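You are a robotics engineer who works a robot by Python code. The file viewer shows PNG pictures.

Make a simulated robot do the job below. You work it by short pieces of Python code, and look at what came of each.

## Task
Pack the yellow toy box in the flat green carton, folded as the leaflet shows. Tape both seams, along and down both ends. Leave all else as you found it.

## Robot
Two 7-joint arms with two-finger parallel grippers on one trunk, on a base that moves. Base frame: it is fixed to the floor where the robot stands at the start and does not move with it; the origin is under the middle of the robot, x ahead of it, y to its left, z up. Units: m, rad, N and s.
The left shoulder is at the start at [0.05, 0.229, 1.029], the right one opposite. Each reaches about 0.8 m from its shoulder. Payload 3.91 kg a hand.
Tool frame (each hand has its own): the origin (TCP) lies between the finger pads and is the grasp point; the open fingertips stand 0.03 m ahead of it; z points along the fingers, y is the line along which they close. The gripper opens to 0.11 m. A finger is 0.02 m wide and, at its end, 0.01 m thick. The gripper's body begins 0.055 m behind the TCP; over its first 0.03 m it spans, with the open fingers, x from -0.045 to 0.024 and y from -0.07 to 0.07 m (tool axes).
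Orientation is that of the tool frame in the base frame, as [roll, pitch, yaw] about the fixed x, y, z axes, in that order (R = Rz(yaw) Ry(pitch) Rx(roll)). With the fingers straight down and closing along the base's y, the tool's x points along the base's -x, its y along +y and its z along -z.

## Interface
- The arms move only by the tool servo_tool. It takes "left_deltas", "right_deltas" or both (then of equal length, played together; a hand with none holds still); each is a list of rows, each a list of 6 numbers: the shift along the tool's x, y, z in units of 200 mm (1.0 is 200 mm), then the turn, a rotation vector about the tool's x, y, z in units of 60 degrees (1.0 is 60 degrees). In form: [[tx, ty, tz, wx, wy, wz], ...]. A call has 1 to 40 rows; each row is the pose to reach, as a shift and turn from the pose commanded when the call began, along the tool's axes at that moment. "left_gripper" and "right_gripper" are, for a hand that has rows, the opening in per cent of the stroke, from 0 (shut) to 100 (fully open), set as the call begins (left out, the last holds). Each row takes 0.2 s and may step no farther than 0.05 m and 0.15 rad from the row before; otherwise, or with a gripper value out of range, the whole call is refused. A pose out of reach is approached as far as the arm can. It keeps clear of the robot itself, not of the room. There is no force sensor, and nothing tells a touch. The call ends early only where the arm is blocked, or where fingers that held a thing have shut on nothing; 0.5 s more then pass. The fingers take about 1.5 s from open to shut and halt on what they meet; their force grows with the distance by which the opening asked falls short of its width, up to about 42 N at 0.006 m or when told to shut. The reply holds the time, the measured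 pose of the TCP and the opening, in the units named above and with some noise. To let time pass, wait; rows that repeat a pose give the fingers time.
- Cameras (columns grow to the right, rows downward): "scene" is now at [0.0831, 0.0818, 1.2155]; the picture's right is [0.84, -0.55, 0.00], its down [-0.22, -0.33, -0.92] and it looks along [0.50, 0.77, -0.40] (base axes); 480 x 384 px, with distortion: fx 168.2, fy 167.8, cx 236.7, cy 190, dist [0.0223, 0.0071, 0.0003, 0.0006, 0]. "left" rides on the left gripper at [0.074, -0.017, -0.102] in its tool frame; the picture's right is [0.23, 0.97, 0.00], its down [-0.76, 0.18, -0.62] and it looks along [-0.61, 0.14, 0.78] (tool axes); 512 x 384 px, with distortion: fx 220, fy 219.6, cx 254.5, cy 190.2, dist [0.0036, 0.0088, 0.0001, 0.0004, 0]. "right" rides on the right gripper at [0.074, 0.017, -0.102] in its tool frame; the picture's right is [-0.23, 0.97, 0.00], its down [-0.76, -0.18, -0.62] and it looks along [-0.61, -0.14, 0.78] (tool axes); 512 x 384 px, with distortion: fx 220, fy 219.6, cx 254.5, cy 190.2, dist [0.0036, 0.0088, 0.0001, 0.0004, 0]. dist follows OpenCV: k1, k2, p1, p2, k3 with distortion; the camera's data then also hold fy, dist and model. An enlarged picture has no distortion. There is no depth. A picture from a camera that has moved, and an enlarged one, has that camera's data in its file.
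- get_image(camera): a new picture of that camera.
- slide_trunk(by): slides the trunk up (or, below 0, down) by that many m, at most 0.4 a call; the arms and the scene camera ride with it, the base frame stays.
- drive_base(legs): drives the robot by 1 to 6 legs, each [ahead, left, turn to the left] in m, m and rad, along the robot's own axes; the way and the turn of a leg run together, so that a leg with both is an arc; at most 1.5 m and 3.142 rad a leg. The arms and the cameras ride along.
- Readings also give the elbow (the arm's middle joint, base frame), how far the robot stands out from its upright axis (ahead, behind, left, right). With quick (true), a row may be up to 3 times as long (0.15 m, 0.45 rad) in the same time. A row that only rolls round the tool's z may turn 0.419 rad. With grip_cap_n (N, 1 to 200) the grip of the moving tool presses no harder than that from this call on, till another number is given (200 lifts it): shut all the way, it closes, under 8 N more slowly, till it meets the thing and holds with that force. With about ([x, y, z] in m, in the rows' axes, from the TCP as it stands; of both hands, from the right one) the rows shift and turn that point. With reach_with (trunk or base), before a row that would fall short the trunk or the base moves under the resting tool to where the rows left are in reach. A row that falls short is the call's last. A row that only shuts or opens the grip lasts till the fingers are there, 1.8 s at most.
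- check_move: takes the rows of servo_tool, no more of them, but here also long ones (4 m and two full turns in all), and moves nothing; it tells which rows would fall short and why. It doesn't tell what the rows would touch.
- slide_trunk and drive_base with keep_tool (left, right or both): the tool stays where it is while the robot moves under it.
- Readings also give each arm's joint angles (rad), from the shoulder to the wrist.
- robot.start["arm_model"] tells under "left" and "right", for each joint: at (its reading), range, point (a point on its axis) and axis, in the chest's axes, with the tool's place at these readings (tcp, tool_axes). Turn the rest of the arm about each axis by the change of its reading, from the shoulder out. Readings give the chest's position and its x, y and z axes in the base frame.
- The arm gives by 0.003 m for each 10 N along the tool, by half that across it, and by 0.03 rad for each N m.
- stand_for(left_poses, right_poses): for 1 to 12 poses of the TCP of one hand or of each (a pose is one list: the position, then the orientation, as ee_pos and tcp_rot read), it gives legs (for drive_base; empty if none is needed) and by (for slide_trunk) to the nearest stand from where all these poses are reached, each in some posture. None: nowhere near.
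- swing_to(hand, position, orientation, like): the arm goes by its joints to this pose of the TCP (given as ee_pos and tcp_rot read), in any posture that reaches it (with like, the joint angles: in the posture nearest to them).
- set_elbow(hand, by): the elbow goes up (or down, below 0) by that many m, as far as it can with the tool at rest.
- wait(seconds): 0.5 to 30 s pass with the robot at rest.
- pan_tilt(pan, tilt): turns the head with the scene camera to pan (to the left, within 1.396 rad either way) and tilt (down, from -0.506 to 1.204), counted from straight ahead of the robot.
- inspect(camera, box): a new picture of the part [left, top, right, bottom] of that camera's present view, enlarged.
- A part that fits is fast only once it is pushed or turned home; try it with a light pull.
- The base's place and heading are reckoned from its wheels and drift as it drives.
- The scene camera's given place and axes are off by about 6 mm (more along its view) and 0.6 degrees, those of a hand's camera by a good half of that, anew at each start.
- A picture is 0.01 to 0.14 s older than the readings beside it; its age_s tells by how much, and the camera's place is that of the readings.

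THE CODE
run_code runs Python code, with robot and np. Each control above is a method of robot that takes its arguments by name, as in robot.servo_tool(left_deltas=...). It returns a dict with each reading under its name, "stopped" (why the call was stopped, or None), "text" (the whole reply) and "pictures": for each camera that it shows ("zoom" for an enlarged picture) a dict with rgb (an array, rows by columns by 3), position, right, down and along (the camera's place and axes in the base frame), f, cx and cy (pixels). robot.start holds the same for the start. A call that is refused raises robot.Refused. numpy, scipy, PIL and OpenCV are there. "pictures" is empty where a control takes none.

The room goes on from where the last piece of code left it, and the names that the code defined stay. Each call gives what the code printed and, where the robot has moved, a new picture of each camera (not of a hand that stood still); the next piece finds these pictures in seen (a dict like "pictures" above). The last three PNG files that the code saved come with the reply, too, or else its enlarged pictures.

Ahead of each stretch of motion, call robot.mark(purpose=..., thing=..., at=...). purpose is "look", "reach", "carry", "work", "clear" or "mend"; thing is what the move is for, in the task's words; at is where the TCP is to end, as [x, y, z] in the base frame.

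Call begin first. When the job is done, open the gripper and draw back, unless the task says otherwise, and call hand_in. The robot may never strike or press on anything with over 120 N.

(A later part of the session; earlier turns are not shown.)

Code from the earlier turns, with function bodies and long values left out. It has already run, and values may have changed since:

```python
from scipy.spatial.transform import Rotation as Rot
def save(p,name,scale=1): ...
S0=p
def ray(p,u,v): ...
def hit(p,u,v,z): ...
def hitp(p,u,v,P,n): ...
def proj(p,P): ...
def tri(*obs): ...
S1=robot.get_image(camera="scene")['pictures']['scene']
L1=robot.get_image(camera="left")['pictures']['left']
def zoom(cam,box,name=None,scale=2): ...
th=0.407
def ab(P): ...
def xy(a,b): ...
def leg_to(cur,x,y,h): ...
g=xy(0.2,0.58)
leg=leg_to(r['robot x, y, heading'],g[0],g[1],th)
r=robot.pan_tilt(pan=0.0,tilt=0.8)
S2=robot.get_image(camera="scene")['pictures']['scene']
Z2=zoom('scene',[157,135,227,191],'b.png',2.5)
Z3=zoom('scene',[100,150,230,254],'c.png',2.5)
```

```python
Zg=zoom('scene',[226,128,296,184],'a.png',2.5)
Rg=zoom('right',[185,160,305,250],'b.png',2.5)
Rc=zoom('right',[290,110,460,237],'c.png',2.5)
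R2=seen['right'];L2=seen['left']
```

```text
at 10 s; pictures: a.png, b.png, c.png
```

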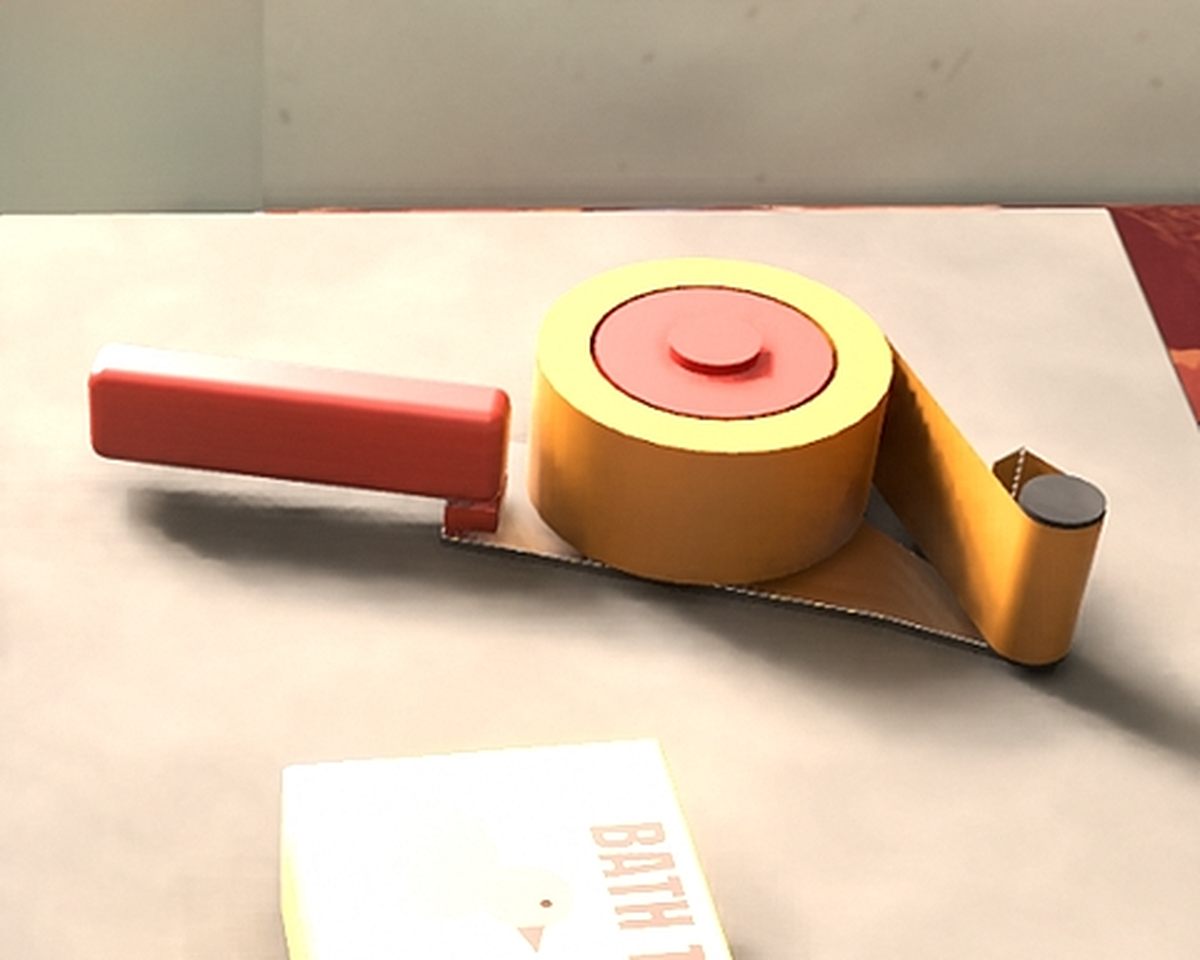

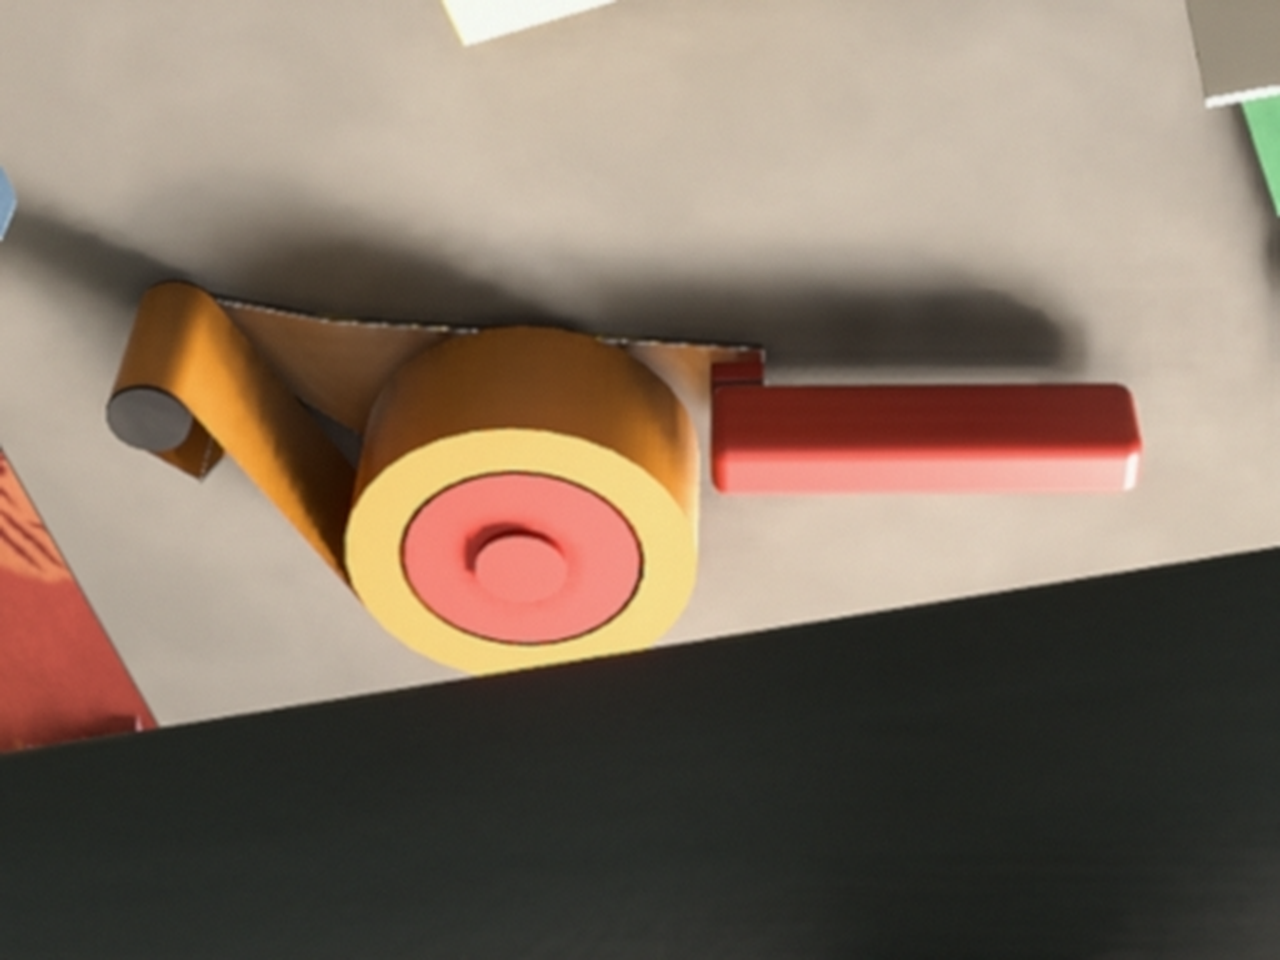

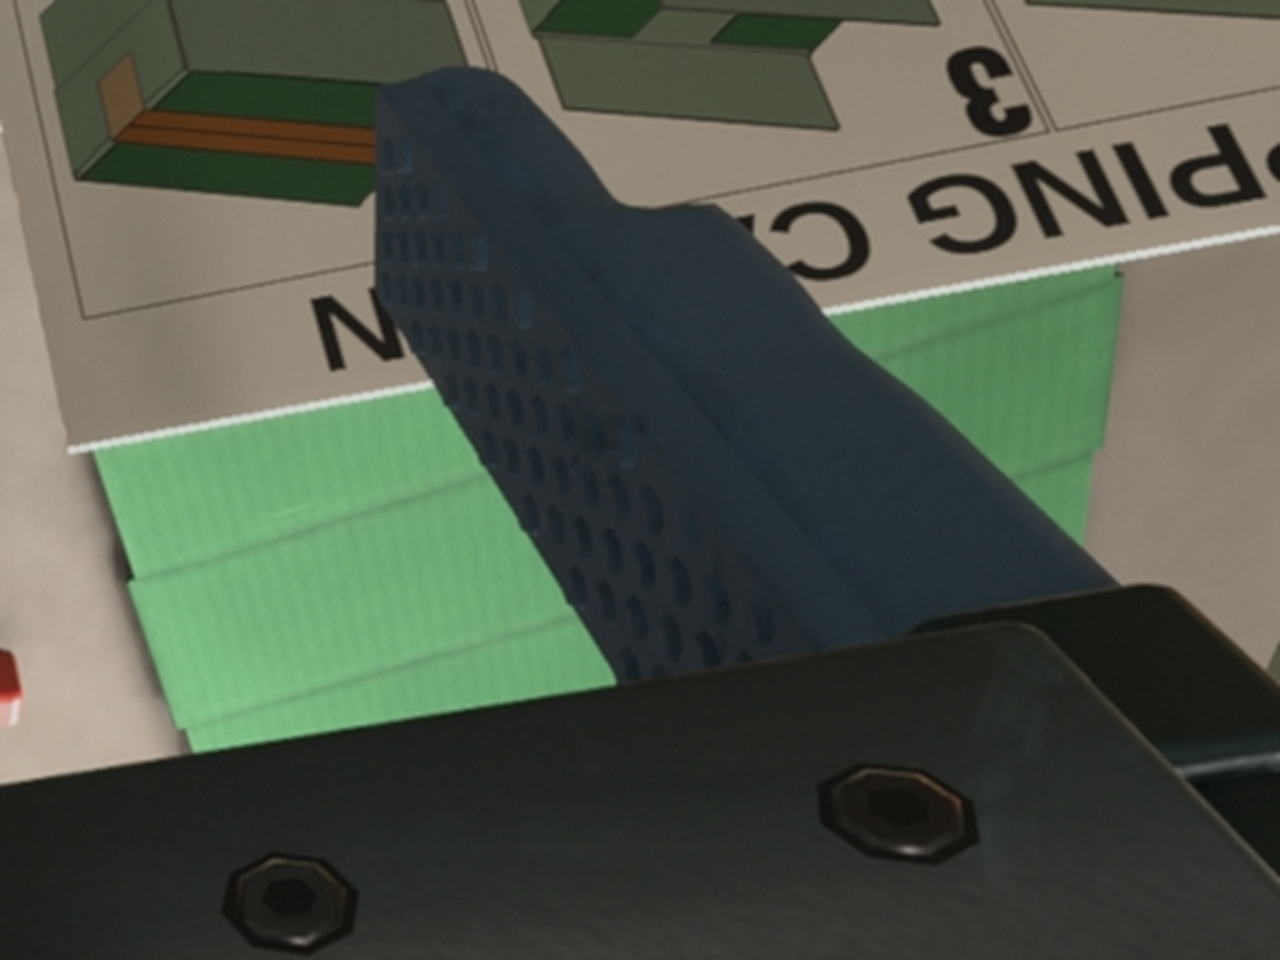

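```python
def T(*obs):
    X,e=tri(*[(p,u/s,v/s) for p,u,v,s in obs]); return ab(X),np.round(e,4)
def H(p,u,v,s,z): return ab(hit(p,u/s,v/s,z))
print('table FR',T((S2,827,593,2.5),(R2,102,57,1)))
print('table FL',T((S2,171,595,2.5),(L2,335,117,1)))
A=hit(S2,827/2.5,593/2.5,.832);B=hit(S2,171/2.5,595/2.5,.832);print(np.arctan2(*(B-A)[[1,0]])-np.pi/2,np.linalg.norm(B-A))
print('leaf TR',T((Z2,1115,51,2.5),(Rc,68,450,2.5)))
print('leaf BR',T((Z3,1141,664,2.5),(L2,79,84,1)))
print('roller top',T((Zg,1062,500,2.5),(Rg,150,419,2.5)))
print('hub top',T((Zg,715,342,2.5),(Rg,520,568,2.5)))
print('plate corner',T((Zg,441,538,2.5),(Rg,765,349,2.5)))
print('blade top',T((Zg,1023,448,2.5),(Rg,201,481,2.5)))
print('toy far right top',T((Zg,657,740,2.5),(Rg,465,45,2.5)))
print('table BR',H(Zg,1109,209,2.5,.832))
for n,(u,v) in dict(r1=(130,582),r2=(177,727),l1=(1123,273),l2=(1102,449)).items(): print(n,H(Rc,u,v,2.5,.84))
for n,(u,v) in dict(nr=(845,440),fr=(835,520),nl=(980,412),slot=(976,500),slot2=(986,476)).items(): print(n,H(L1,u,v,2,.84))
print('leaf BL',H(Z3,116,664,2.5,.832),'foot',H(Z3,1164,334,2.5,.832))
Zt=zoom('scene',[228,162,288,210],'a.png',2.5)
Rt=zoom('right',[185,88,295,170],'b.png',2.5)
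Rb=zoom('right',[190,178,230,208],'c.png',2.5)
```

```text
table FR (array([0.5991, 0.2531, 0.8483]), array([0.0021, 0.0021]))
table FL (array([0.6046, 1.1725, 0.818 ]), array([0.0001, 0.0001]))
0.4197925002171712 0.9167396314716554
leaf TR (array([0.8073, 0.624 , 1.1049]), array([0.0012, 0.0012]))
leaf BR (array([0.6621, 0.6188, 0.8402]), array([0.001, 0.001]))
roller top (array([0.992 , 0.3339, 0.9029]), array([0.0045, 0.0045]))
hub top (array([1.0674, 0.4236, 0.9073]), array([0.004, 0.004]))
plate corner (array([1.043 , 0.5039, 0.8532]), array([0.0041, 0.0041]))
blade top (array([1.0175, 0.3401, 0.9032]), array([0.0044, 0.0044]))
toy far right top (array([0.8947, 0.4566, 0.8951]), array([0.0036, 0.0036]))
table BR [1.2851 0.2385 0.832 ]
r1 [1.0636 0.6695 0.84  ]
r2 [1.1541 0.685  0.84  ]
l1 [0.9944 1.0461 0.84  ]
l2 [1.0785 1.061  0.84  ]
nr [1.0086 0.6682 0.84  ]
fr [1.2391 0.7123 0.84  ]
nl [0.9777 0.8444 0.84  ]
slot [1.2124 0.9372 0.84  ]
slot2 [1.142  0.9226 0.84  ]
leaf BL [0.6607 1.0452 0.832 ] foot [0.8619 0.6205 0.832 ]
at 10 s; pictures: a.png, b.png, c.png
```

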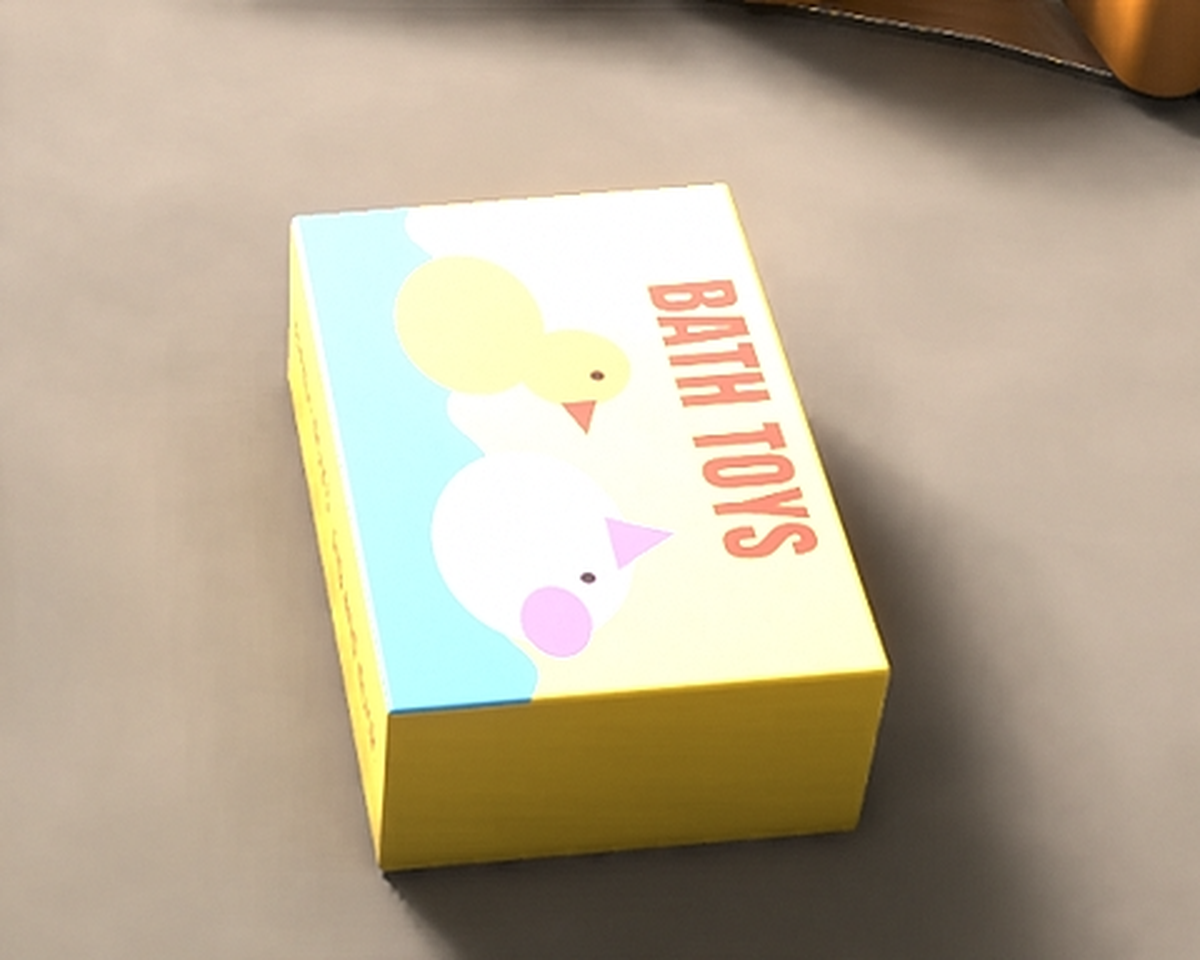

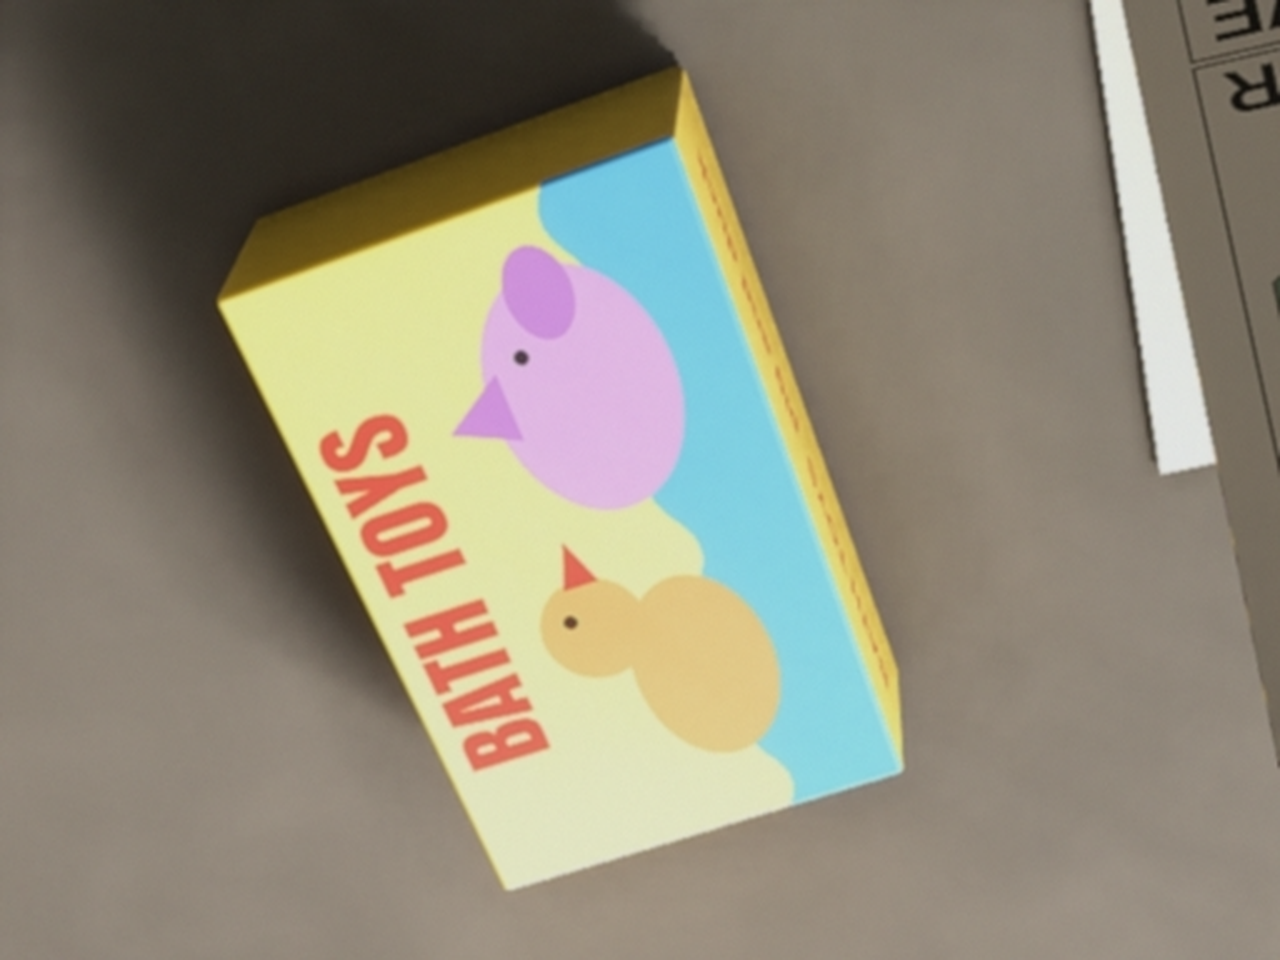

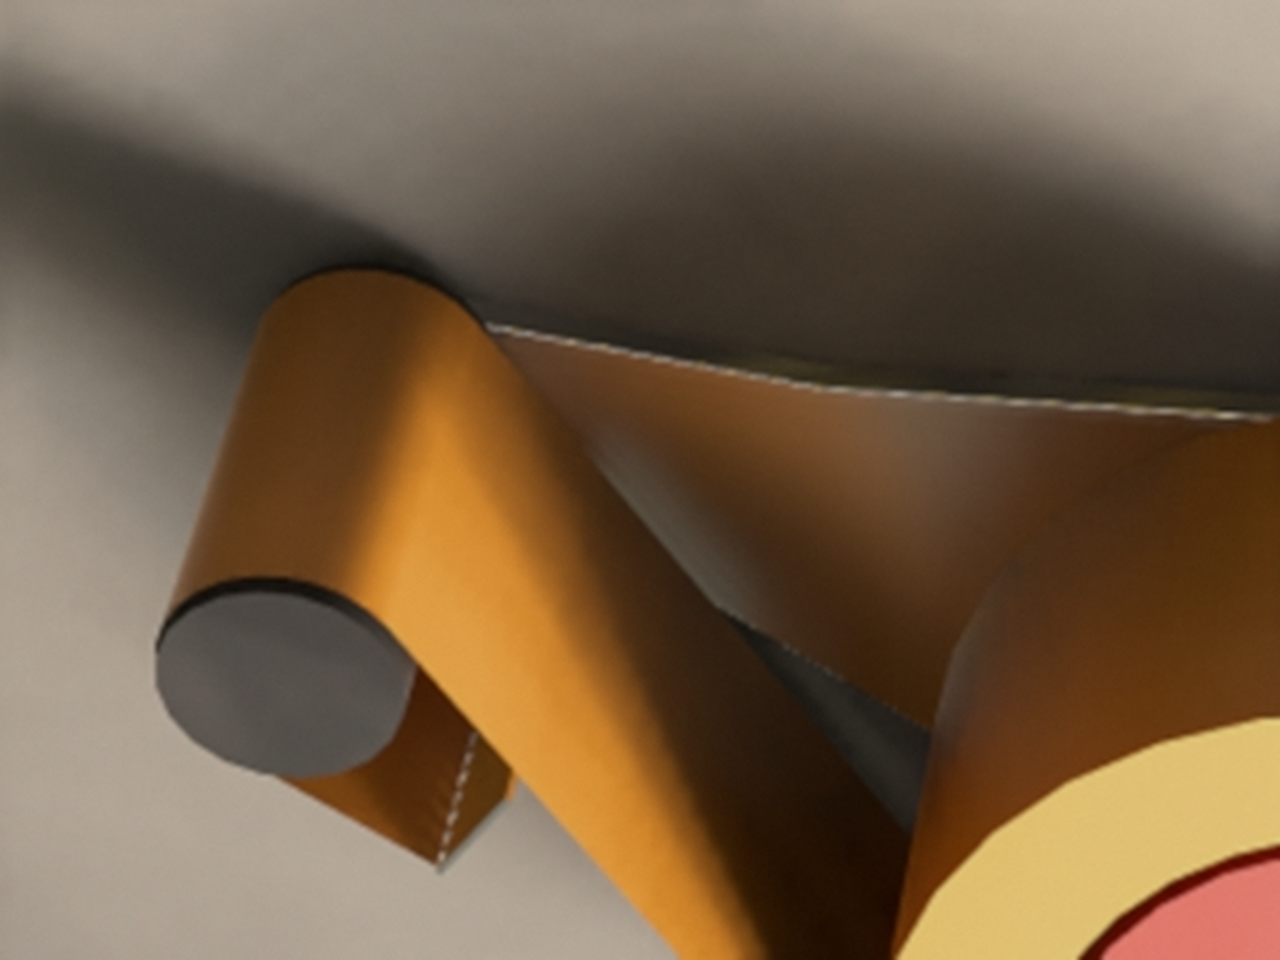

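```python
th=0.418
Rw=Rot.from_euler('z',th).as_matrix()   # table frame -> base frame
def W(p): return Rw@np.array(p,float)
AM=robot.start['arm_model']
def fk(hand,q,pts=False):
    m=AM[hand]; R=np.eye(3); t=np.zeros(3); P=[];Ax=[]
    for i in range(7):
        ax=np.array(m['axis'][i]); ax=ax/np.linalg.norm(ax); p=np.array(m['point'][i])
        P.append(R@p+t);Ax.append(R@ax)
        Ri=Rot.from_rotvec(ax*(q[i]-m['at'][i])).as_matrix()
        t=t+R@(p-Ri@p); R=R@Ri
    tcp=R@np.array(m['tcp'])+t; Rt_=R@np.array(m['tool_axes']).T
    return (tcp,Rt_,np.array(P),np.array(Ax)) if pts else (tcp,Rt_)
for h in ('left','right'):
    tcp,R_,P,Ax=fk(h,r[h+'_joint angles'],True)
    C=np.array(r['chest axes']).T
    print(h,C@tcp+r['chest position'],r[h+'_ee_pos'],np.linalg.norm(P[3]-P[1]),np.linalg.norm(P[5]-P[3]))
    p=seen[h]; Rm=Rot.from_euler('xyz',r[h+'_tcp_rot']).as_matrix()
    print(Rm.T@(p['position']-np.array(r[h+'_ee_pos'])),Rm.T@p['right'],Rm.T@p['down'],Rm.T@p['along'])
    for q4 in (0.035,0.2,0.5,2.5):
        q=list(r[h+'_joint angles']);q[3]=q4;P=fk(h,q,True)[2];print(q4,np.linalg.norm(P[5]-P[1]))
x=robot.get_image(camera='left'); print(x.keys(), x['pictures']['left']['position'], seen['left']['position'])
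print('desk corner',T((S2,232,513,2.5),(L2,311,169,1)))
for z in (0.72,0.75,0.78):
    print(z,H(S2,0,885,2.5,z),H(S2,207,603,2.5,z),H(S2,0,525,2.5,z),H(S2,210,523,2.5,z))
    print(z,H(L2,384,0,1,z),H(L2,311,169,1,z),H(L2,435,193,1,z))
print(robot.check_move(left_deltas=[[-3,0,1,0,0,0]]))
Ld=zoom('left',[260,60,460,210],'a.png',2)
```

```text
left [0.1156 1.0979 1.2321] [0.1152, 1.0963, 1.2347] 0.31066618490051096 0.30071318336801234
[ 0.0735 -0.0175 -0.0995] [0.2259 0.9741 0.0013] [-0.762   0.1775 -0.6228] [-0.607   0.1398  0.7824]
0.035 0.6106769601570388
0.2 0.6110145152980436
0.5 0.6009998269108092
2.5 0.23049738671223866
right [0.3869 0.8009 1.3037] [0.3865, 0.8008, 1.305] 0.31070426182367755 0.3006484050747174
[ 0.0741  0.0157 -0.104 ] [-0.2256  0.9743 -0.0007] [-0.7615 -0.1767 -0.6236] [-0.6076 -0.1401  0.7817]
0.035 0.6106540188077385
0.2 0.610985137566598
0.5 0.600959347741988
2.5 0.2304191289915153
dict_keys(['stopped', 'text', 'taken', 'pictures']) [0.0553 1.0503 1.3342] [0.0553 1.0503 1.3342]
desk corner (array([0.7617, 1.1634, 0.8262]), array([0.0012, 0.0012]))
0.72 [0.3392 1.1986 0.72  ] [0.6554 1.2036 0.72  ] [0.8209 1.668  0.72  ] [0.8219 1.3043 0.72  ]
0.72 [0.3945 1.196  0.72  ] [0.8228 1.2104 0.72  ] [0.8178 1.6801 0.72  ]
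0.75 [0.3379 1.1698 0.75  ] [0.6397 1.1746 0.75  ] [0.7977 1.6178 0.75  ] [0.7986 1.2707 0.75  ]
0.75 [0.3985 1.1834 0.75  ] [0.8059 1.197  0.75  ] [0.8012 1.6438 0.75  ]
0.78 [0.3367 1.141  0.78  ] [0.624  1.1456 0.78  ] [0.7745 1.5676 0.78  ] [0.7754 1.237  0.78  ]
0.78 [0.4026 1.1708 0.78  ] [0.789  1.1837 0.78  ] [0.7845 1.6075 0.78  ]
{'stopped': None, 'text': 'left hand would fall short: row 1 (row 1: the arm is stretched; short by 0.341 m and 0.0 rad; no clear posture reaches the last pose from here; it does with the base 0.45 m ahead and 0.0 to the left; with reach_with the robot looks for a place from which the rows are in reach)', 'left hand would fall short': 'row 1 (row 1: the arm is stretched; short by 0.341 m and 0.0 rad; no clear posture reaches the last pose from here; it does with the base 0.45 m ahead and 0.0 to the left; with reach_with the robot looks for a place from which the rows are in reach)', 'pictures': {}}
at 10 s; pictures: scene, a.png
```

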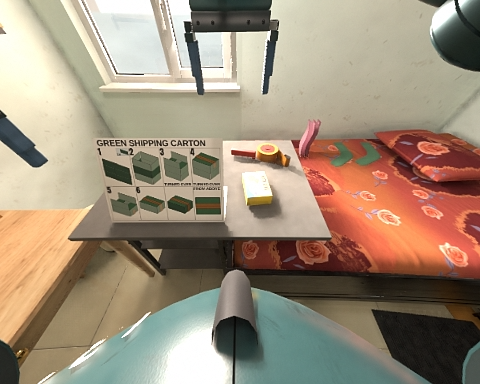

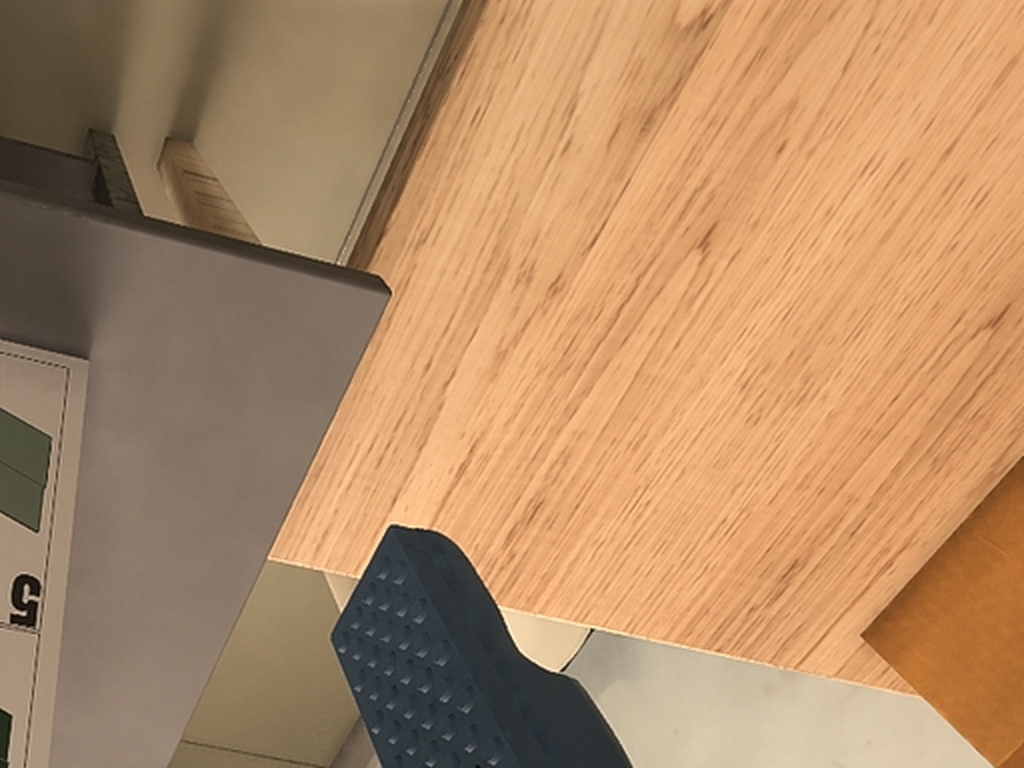

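```python
LF1=zoom('left',[70,115,200,215],'a.png',2.5)
LF2=zoom('left',[300,158,430,258],'b.png',2.5)
SF=zoom('scene',[175,5,295,101],'c.png',2.5)
```

```text
at 10 s; pictures: a.png, b.png, c.png
```

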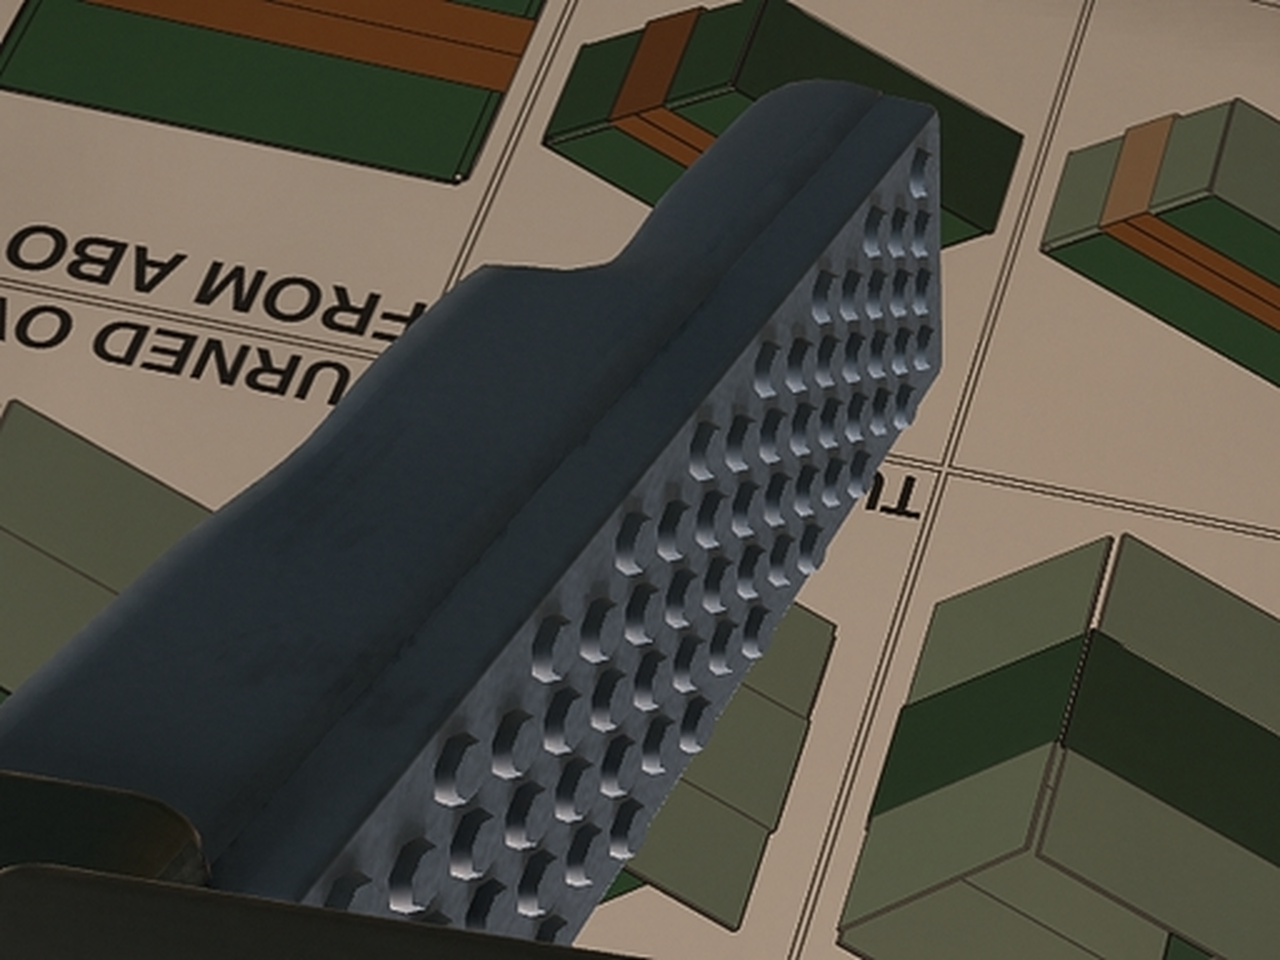

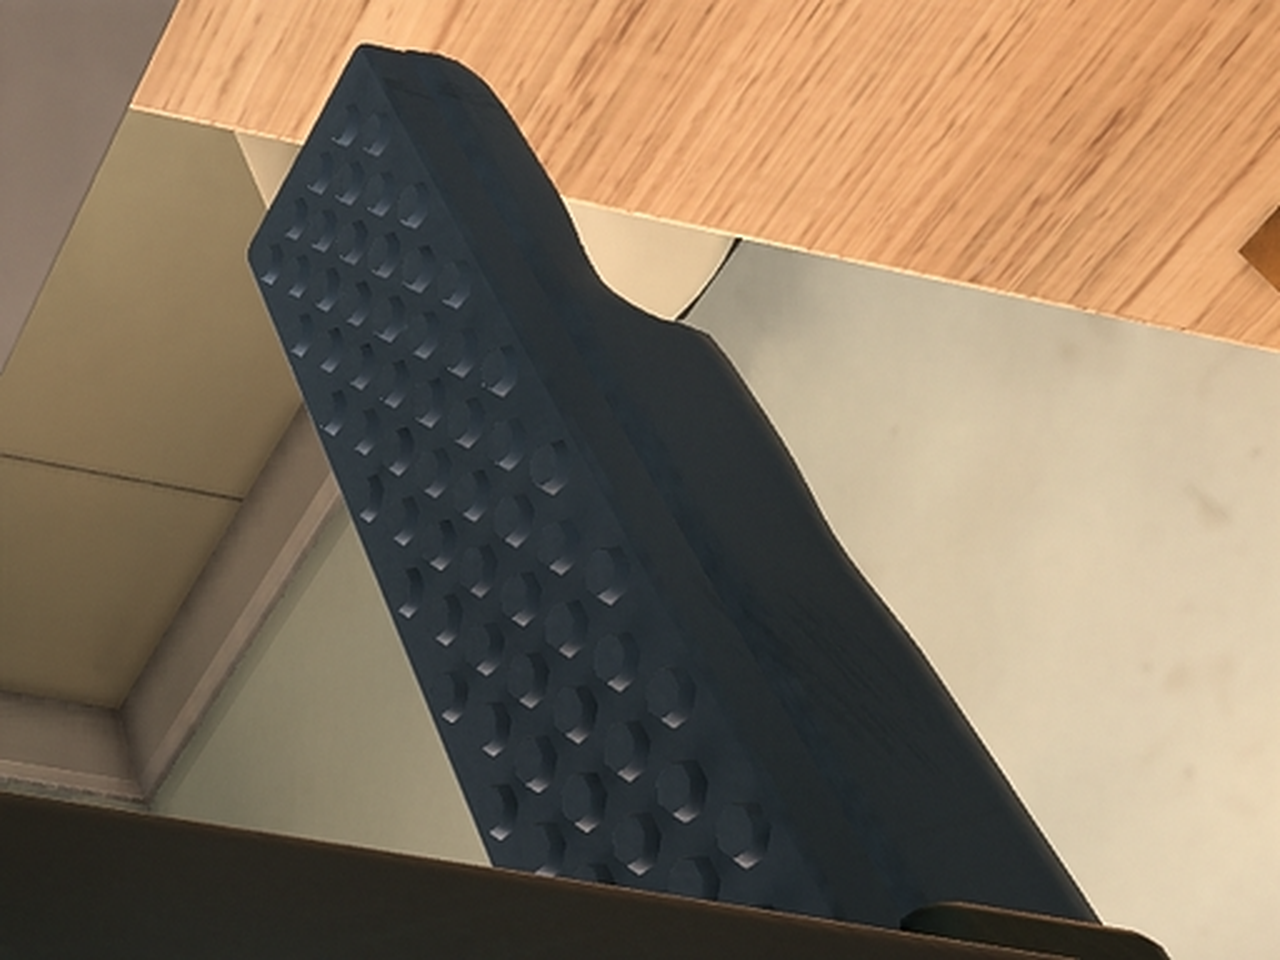

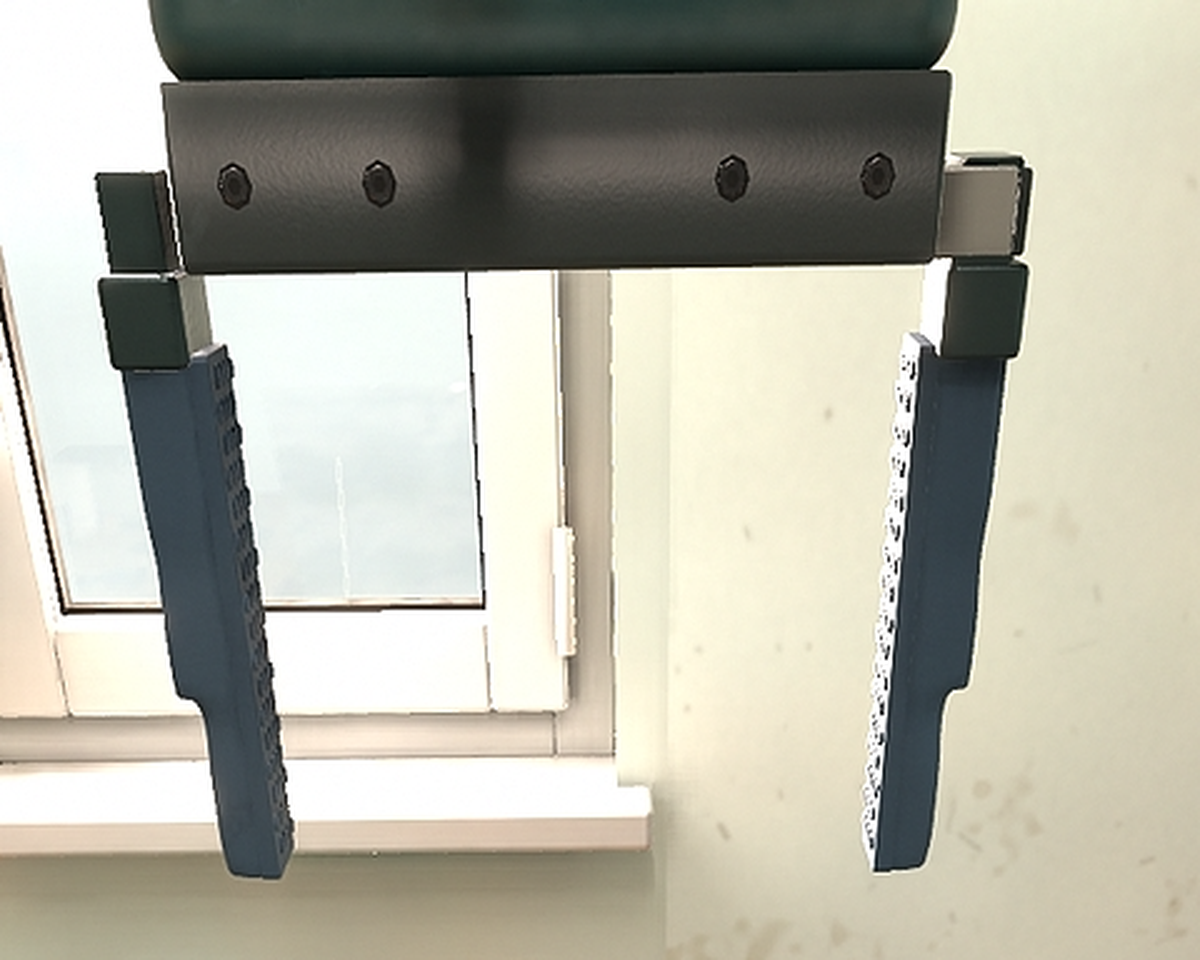

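```python
RF1=zoom('right',[90,148,220,248],'a.png',2.5)
RF2=zoom('right',[320,110,450,210],'b.png',2.5)
```

```text
at 10 s; pictures: a.png, b.png
```

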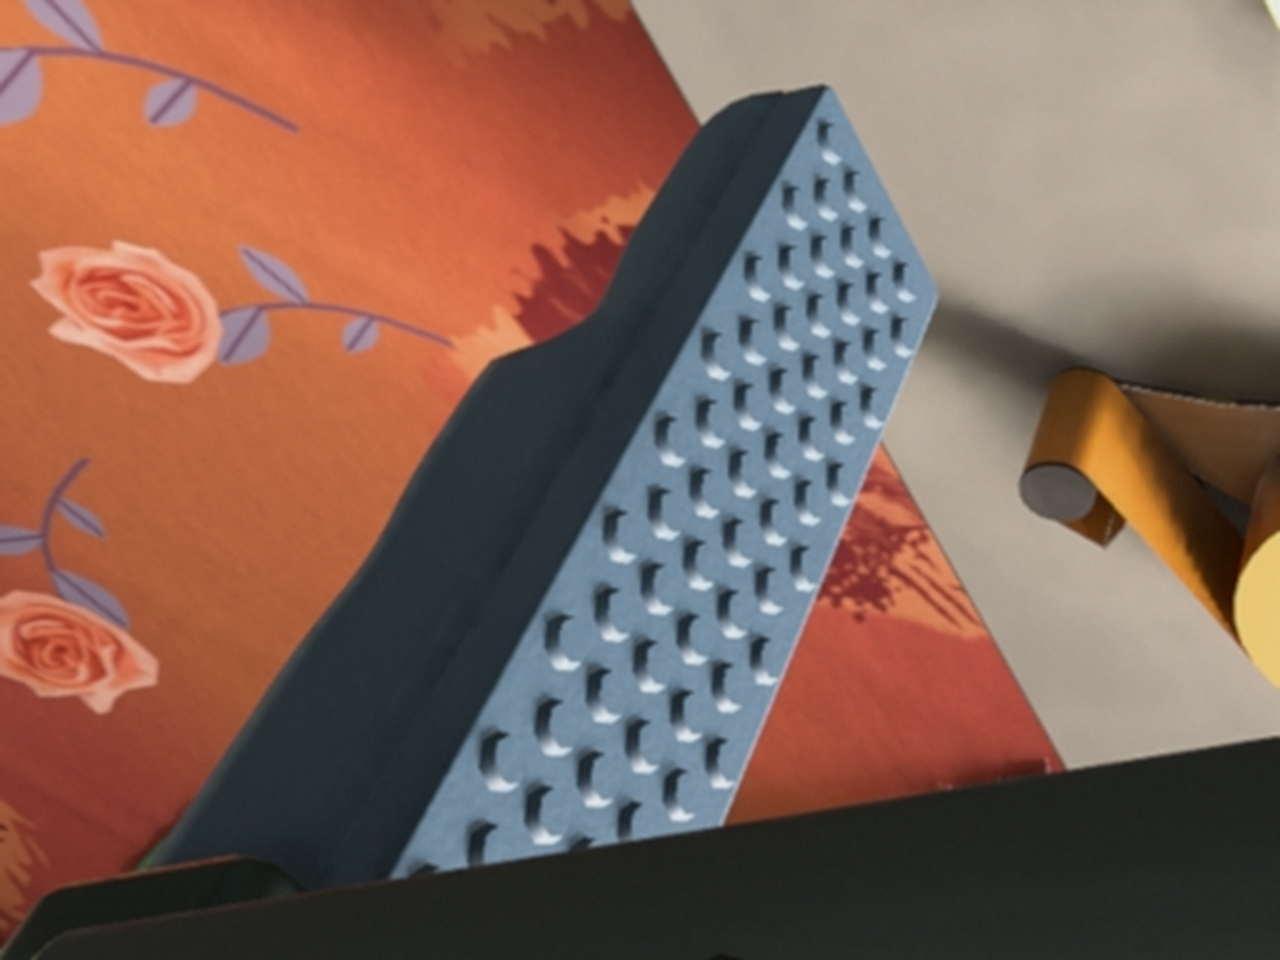

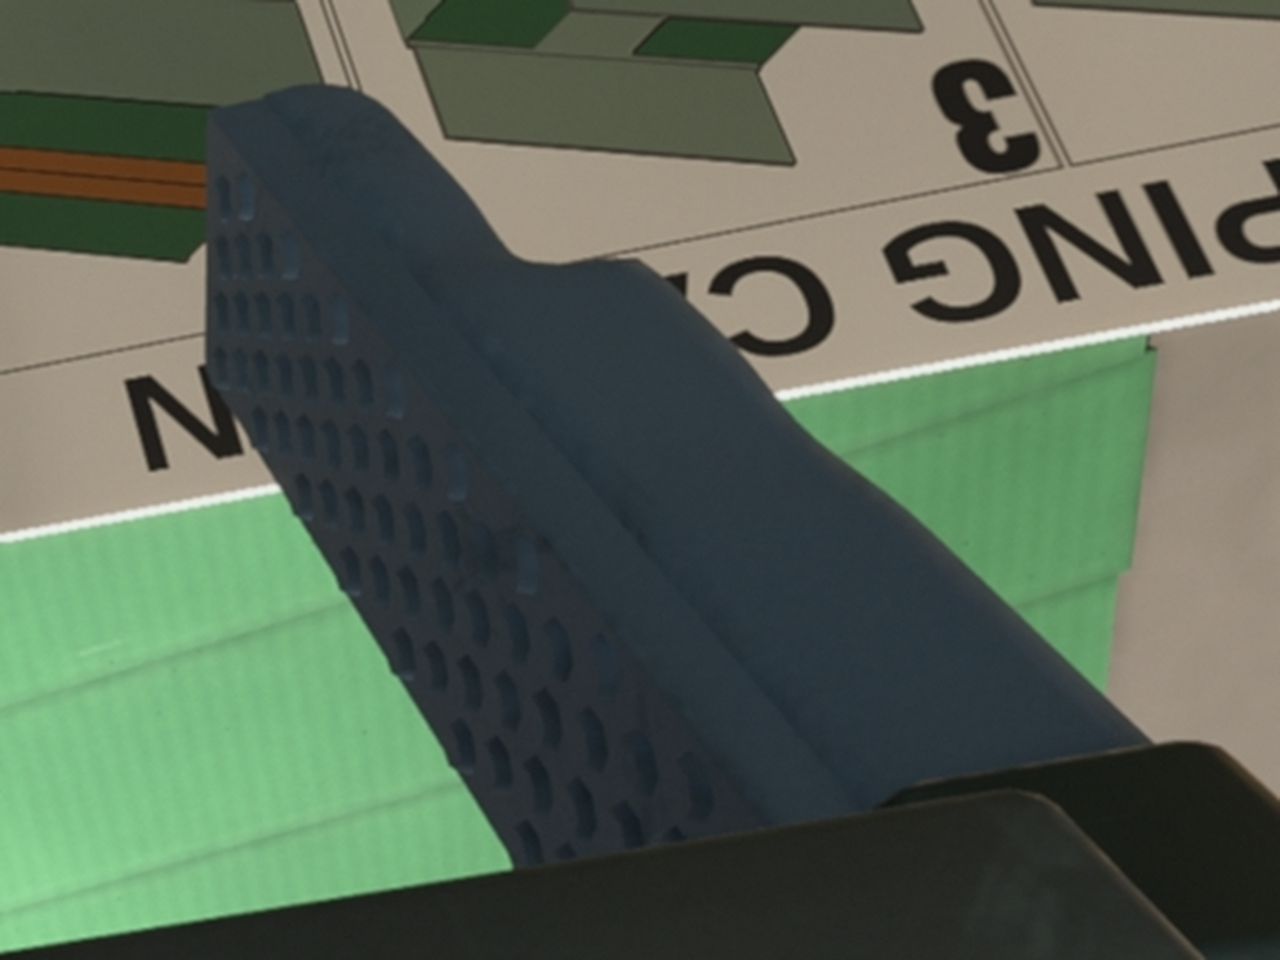

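```python
from scipy.optimize import least_squares
def orth(M):
    U,_,Vt=np.linalg.svd(M); return U@Vt
MOUNT={'left':(orth(np.array([[0.2257,0.9742,0],[-0.7618,0.1765,-0.6233],[-0.6073,0.1405,0.782]]).T),np.array([0.074,-0.0171,-0.102])),
       'right':(orth(np.array([[-0.2257,0.9742,0],[-0.7618,-0.1765,-0.6233],[-0.6073,-0.1405,0.782]]).T),np.array([0.074,0.0171,-0.102]))}
def camR(p): return orth(np.stack([p['right'],p['down'],p['along']],1))
def tool_from_cam(p,h):
    R_=camR(p)@MOUNT[h][0].T; return np.array(p['position'])-R_@MOUNT[h][1],R_
def corr(p,e,st=None):
    R_=camR(p); q=dict(p); pos=np.array(p['position'])+R_@e[3:6]; R_=R_@Rot.from_rotvec(e[:3]).as_matrix()
    if st is not None:
        Rz=Rot.from_euler('z',st[2]).as_matrix(); c=W([0.3,0.5,0]); pos=Rz@(pos-c)+c+np.array([st[0],st[1],0]); R_=Rz@R_
    q['position']=pos;q['right'],q['down'],q['along']=R_.T; return q
VIEW={}
for n in 'S0 S1 Za Zb'.split(): VIEW[n]=(globals()[n],'scene',0)
for n in 'L0 L1'.split(): VIEW[n]=(globals()[n],'left',0)
for n in 'S2 Z1 Z2 Z3 Zg Zt SF'.split(): VIEW[n]=(globals()[n],'scene',1)
for n in 'L2 Ld LF1 LF2'.split(): VIEW[n]=(globals()[n],'left',1)
for n in 'R2 Rg Rc Rt Rb RF1 RF2'.split(): VIEW[n]=(globals()[n],'right',1)
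OBS={ # name: [(view,u,v,scale)]
'toyFL':[('Zt',292,216,2.5),('Rt',903,771,2.5),('Zb',115,447,2),('L1',804,422,2)],
'toyFR':[('Zt',726,182,2.5),('Rt',507,891,2.5),('Zb',313,494,2)],
'toyNR':[('Zt',889,668,2.5),('Rt',218,301,2.5),('Zb',170,672,2)],
'toyNL':[('Zt',390,713,2.5),('Rt',674,136,2.5),('Za',877,638,2),('L1',814,333,2),('L0',949,463,2)],
'toyNLb':[('Zt',381,870,2.5),('Rt',684,66,2.5),('L0',905,423,2)],
'toyNRb':[('Zt',857,828,2.5),('Rt',258,220,2.5)],
'duck':[('Zt',597,376,2.5),('Rt',571,622,2.5)],'pig':[('Zt',588,578,2.5),('Rt',521,358,2.5)],
'foot':[('Rt',1160,474,2.5),('Z3',1164,334,2.5),('Za',873,569,2),('L1',845,372,2),('L0',963,489,2)],
'lf1':[('LF1',458,177,2.5),('Z3',871,440,2.5),('Za',531,491,2)],
'lf2':[('LF1',944,470,2.5),('Z2',121,880,2.5),('Za',408,361,2)],
'lf3':[('LF1',1023,135,2.5),('Z3',622,538,2.5)],
'lf4':[('LF1',935,604,2.5),('Z1',1168,739,2.5)],
'lf5':[('RF2',794,164,2.5),('Z2',239,275,2.5),('Za',522,154,2)],
'lf6':[('RF2',446,137,2.5),('Z2',511,374,2.5)],
'lf7':[('Rc',85,318,2.5),('Z2',1074,216,2.5),('Za',768,192,2)],
'lfTR':[('Rc',68,448,2.5),('Z2',1115,51,2.5),('Za',801,135,2)],
'lfBR':[('Z3',1141,664,2.5),('Za',634,743,2),('L1',893,239,2),('L2',79.5,84,1)],
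'roller':[('Zg',1062,500,2.5),('Rg',150,419,2.5)],
'hub':[('Zg',715,342,2.5),('Rg',520,568,2.5),('Zb',550,347,2)],
'plate':[('Zg',441,538,2.5),('Rg',765,349,2.5),('Zb',376,418,2)],
'blade':[('Zg',1023,448,2.5),('Rg',201,481,2.5)],
'tabFR':[('S2',827,593,2.5),('R2',102,57.5,1),('L1',554,246,2),('L0',573,342,2),('S0',664,567,2.5),('S1',655,665,2.5)],
'tabFL':[('S2',171,595,2.5),('Ld',391,291,2)],
'tabBR':[('Zg',1109,209,2.5),('S0',765,443,2.5),('S1',753,508,2.5)],
}
FING={'left':[('LF1',-1,1,938,102,1),('LF1',-1,-1,942,371,1),('LF1',-1,1,297,900,0),('LF1',-1,-1,571,944,0),('LF2',1,1,360,42,1),('LF2',1,-1,246,256,1),('LF2',1,-1,493,866,0)],
      'right':[('RF1',-1,1,829,82,1),('RF1',-1,-1,939,296,1),('RF1',-1,1,390,877,0),('RF1',-1,-1,723,824,0),('RF2',1,1,210,106,1),('RF2',1,-1,207,368,1),('RF2',1,-1,514,868,0),('RF2',1,1,770,826,0),('SF',1,1,279,879,1),('SF',-1,1,875,871,1)]}
TOOLP={'left':tool_from_cam(L2,'left'),'right':tool_from_cam(R2,'right')}
SCR=[('SF','right',[(234,186),(379,184),(732,178),(877,176)],2.5),('R2','right',[(408,217.5),(328,229.5),(161,254),(101,262.5)],1),('L2','left',[(415,280.3),(352,271),(172.5,246),(84.5,233.5)],1)]
CI={'scene':0,'left':1,'right':2}
def px(u,s): return u/s-0.5+0.5/s
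def bundle(ref=1,verbose=True):
    names=list(OBS); stands=sorted({v[2] for v in VIEW.values()}-{ref})
    loc={}
    def lray(vn,u,v,s):
        k=(vn,u,v)
        if k not in loc:
            p=VIEW[vn][0]; loc[k]=camR(p).T@ray(p,px(u,s),px(v,s))[1]
        return loc[k]
    RR={n:camR(v[0]) for n,v in VIEW.items()}
    def res(x,out=False):
        E=x[:18].reshape(3,6); wx,gy,tz,sx,sz,y1,y2=x[18:25]; ST={s:x[25+3*i:28+3*i] for i,s in enumerate(stands)}
        V={}
        for n,(p,c,s) in VIEW.items():
            q=corr(p,E[CI[c]],ST.get(s)); V[n]=(q['position'],np.stack([q['right'],q['down'],q['along']],1),p['f'])
        rr=[];PT={}
        def err(vn,u,v,s,X,V_=None):
            o,R_,f=(V_ or V[vn]); d=R_@lray(vn,u,v,s); w=X-o; w=w/np.linalg.norm(w)
            return np.cross(d,w)/np.hypot(0.5/f,0.0006)
        for n in names:
            A=np.zeros((3,3));b=np.zeros(3)
            for vn,u,v,s in OBS[n]:
                o,R_,f=V[vn]; d=R_@lray(vn,u,v,s); M=(np.eye(3)-np.outer(d,d))/np.hypot(0.5/f,0.0006)**2;A+=M;b+=M@o
            X=np.linalg.solve(A,b); e=np.concatenate([err(*o,X) for o in OBS[n]]); rr.append(e); PT[n]=(ab(X),np.abs(e).max())
        for h in FING:
            t,R_=TOOLP[h]
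            for vn,sy,sx_,u,v,tip in FING[h]:
                p,c,_=VIEW[vn]; q=corr(p,E[CI[c]]); Vq=(q['position'],camR(q),300)
                X=t+R_@np.array([sx_*wx,sy*gy,tz])
                if tip: rr.append(err(vn,u,v,2.5,X,Vq))
                else:
                    n_=np.cross(X-Vq[0],R_[:,2]); n_/=np.linalg.norm(n_); rr.append([n_@(Vq[1]@lray(vn,u,v,2.5))/0.003])
        for vn,h,uv,s in SCR:
            t,R_=TOOLP[h]; p,c,_=VIEW[vn]; q=corr(p,E[CI[c]]); Vq=(q['position'],camR(q),p['f'])
            for (u,v),y in zip(uv,(y1,y2,-y2,-y1)): rr.append(err(vn,u,v,s,t+R_@np.array([sx,y,sz]),Vq))
        sig=np.array([[.007]*3+[.005,.005,.008],[.004]*3+[.003]*3,[.004]*3+[.003]*3])
        rr.append((E/sig).ravel()); rr.append([(wx-.01)/.0007,(gy-.0555)/.0005,(tz-.03)/.0005])
        for s in stands: rr.append(ST[s]/np.array([.02,.02,.03]))
        return PT if out else np.concatenate(rr)
    x0=np.r_[np.zeros(18),.01,.0555,.03,.02,-.067,.045,.025,np.zeros(3*len(stands))]
    sol=least_squares(res,x0,loss='soft_l1',x_scale=0.003)
    PT=res(sol.x,True)
    if verbose:
        print('rms',np.sqrt(np.mean(sol.fun**2))); print(sol.x[:18].reshape(3,6)); print(sol.x[18:25],sol.x[25:].reshape(-1,3))
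        for n in PT: print(n,PT[n][0],round(PT[n][1],1))
    return {c:sol.x[:18].reshape(3,6)[i] for c,i in CI.items()},{s:sol.x[25+3*i:28+3*i] for i,s in enumerate(stands)},{n:v[0] for n,v in PT.items()}
ERR,STAND,PT=bundle()
```

```text
rms 0.40143233491352964
[[-0.005  -0.0087  0.0061  0.0026 -0.005   0.0001]
 [ 0.0012  0.0003 -0.004   0.0016 -0.0009  0.0022]
 [-0.0063 -0.0001 -0.0002 -0.0009  0.0022 -0.0019]]
[ 0.0099  0.056   0.0301  0.0235 -0.0642  0.0461  0.0253] [[-0.0004 -0.0009  0.0005]]
toyFL [0.8985 0.5444 0.889 ] 1.2
toyFR [0.908  0.4458 0.8904] 0.1
toyNR [0.7596 0.4298 0.8898] 0.2
toyNL [0.7493 0.5286 0.8885] 0.8
toyNLb [0.7497 0.5287 0.839 ] 0.6
toyNRb [0.7595 0.4295 0.8402] 0.3
duck [0.8446 0.4802 0.8894] 0.1
pig [0.785  0.4868 0.8891] 0.3
foot [0.8609 0.6149 0.8412] 0.8
lf1 [0.7149 0.7182 0.9285] 1.0
lf2 [0.7366 0.8255 0.9654] 0.5
lf3 [0.6955 0.8207 0.8937] 0.9
lf4 [0.7508 0.8313 0.9913] 0.4
lf5 [0.7974 0.7872 1.0706] 0.3
lf6 [0.7879 0.7361 1.0539] 0.5
lf7 [0.8013 0.6241 1.0803] 0.5
lfTR [0.8175 0.6151 1.1061] 0.6
lfBR [0.6689 0.6156 0.8432] 1.1
roller [1.0075 0.3192 0.8954] 0.1
hub [1.0883 0.409  0.8967] 1.6
plate [1.065  0.4914 0.842 ] 0.4
blade [1.0343 0.3249 0.8951] 0.2
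tabFR [0.6076 0.2403 0.8384] 1.2
tabFL [0.6093 1.1559 0.8408] 0.3
tabBR [1.2606 0.2393 0.8431] 0.6
at 10 s; pictures: none, as the robot has not moved
```

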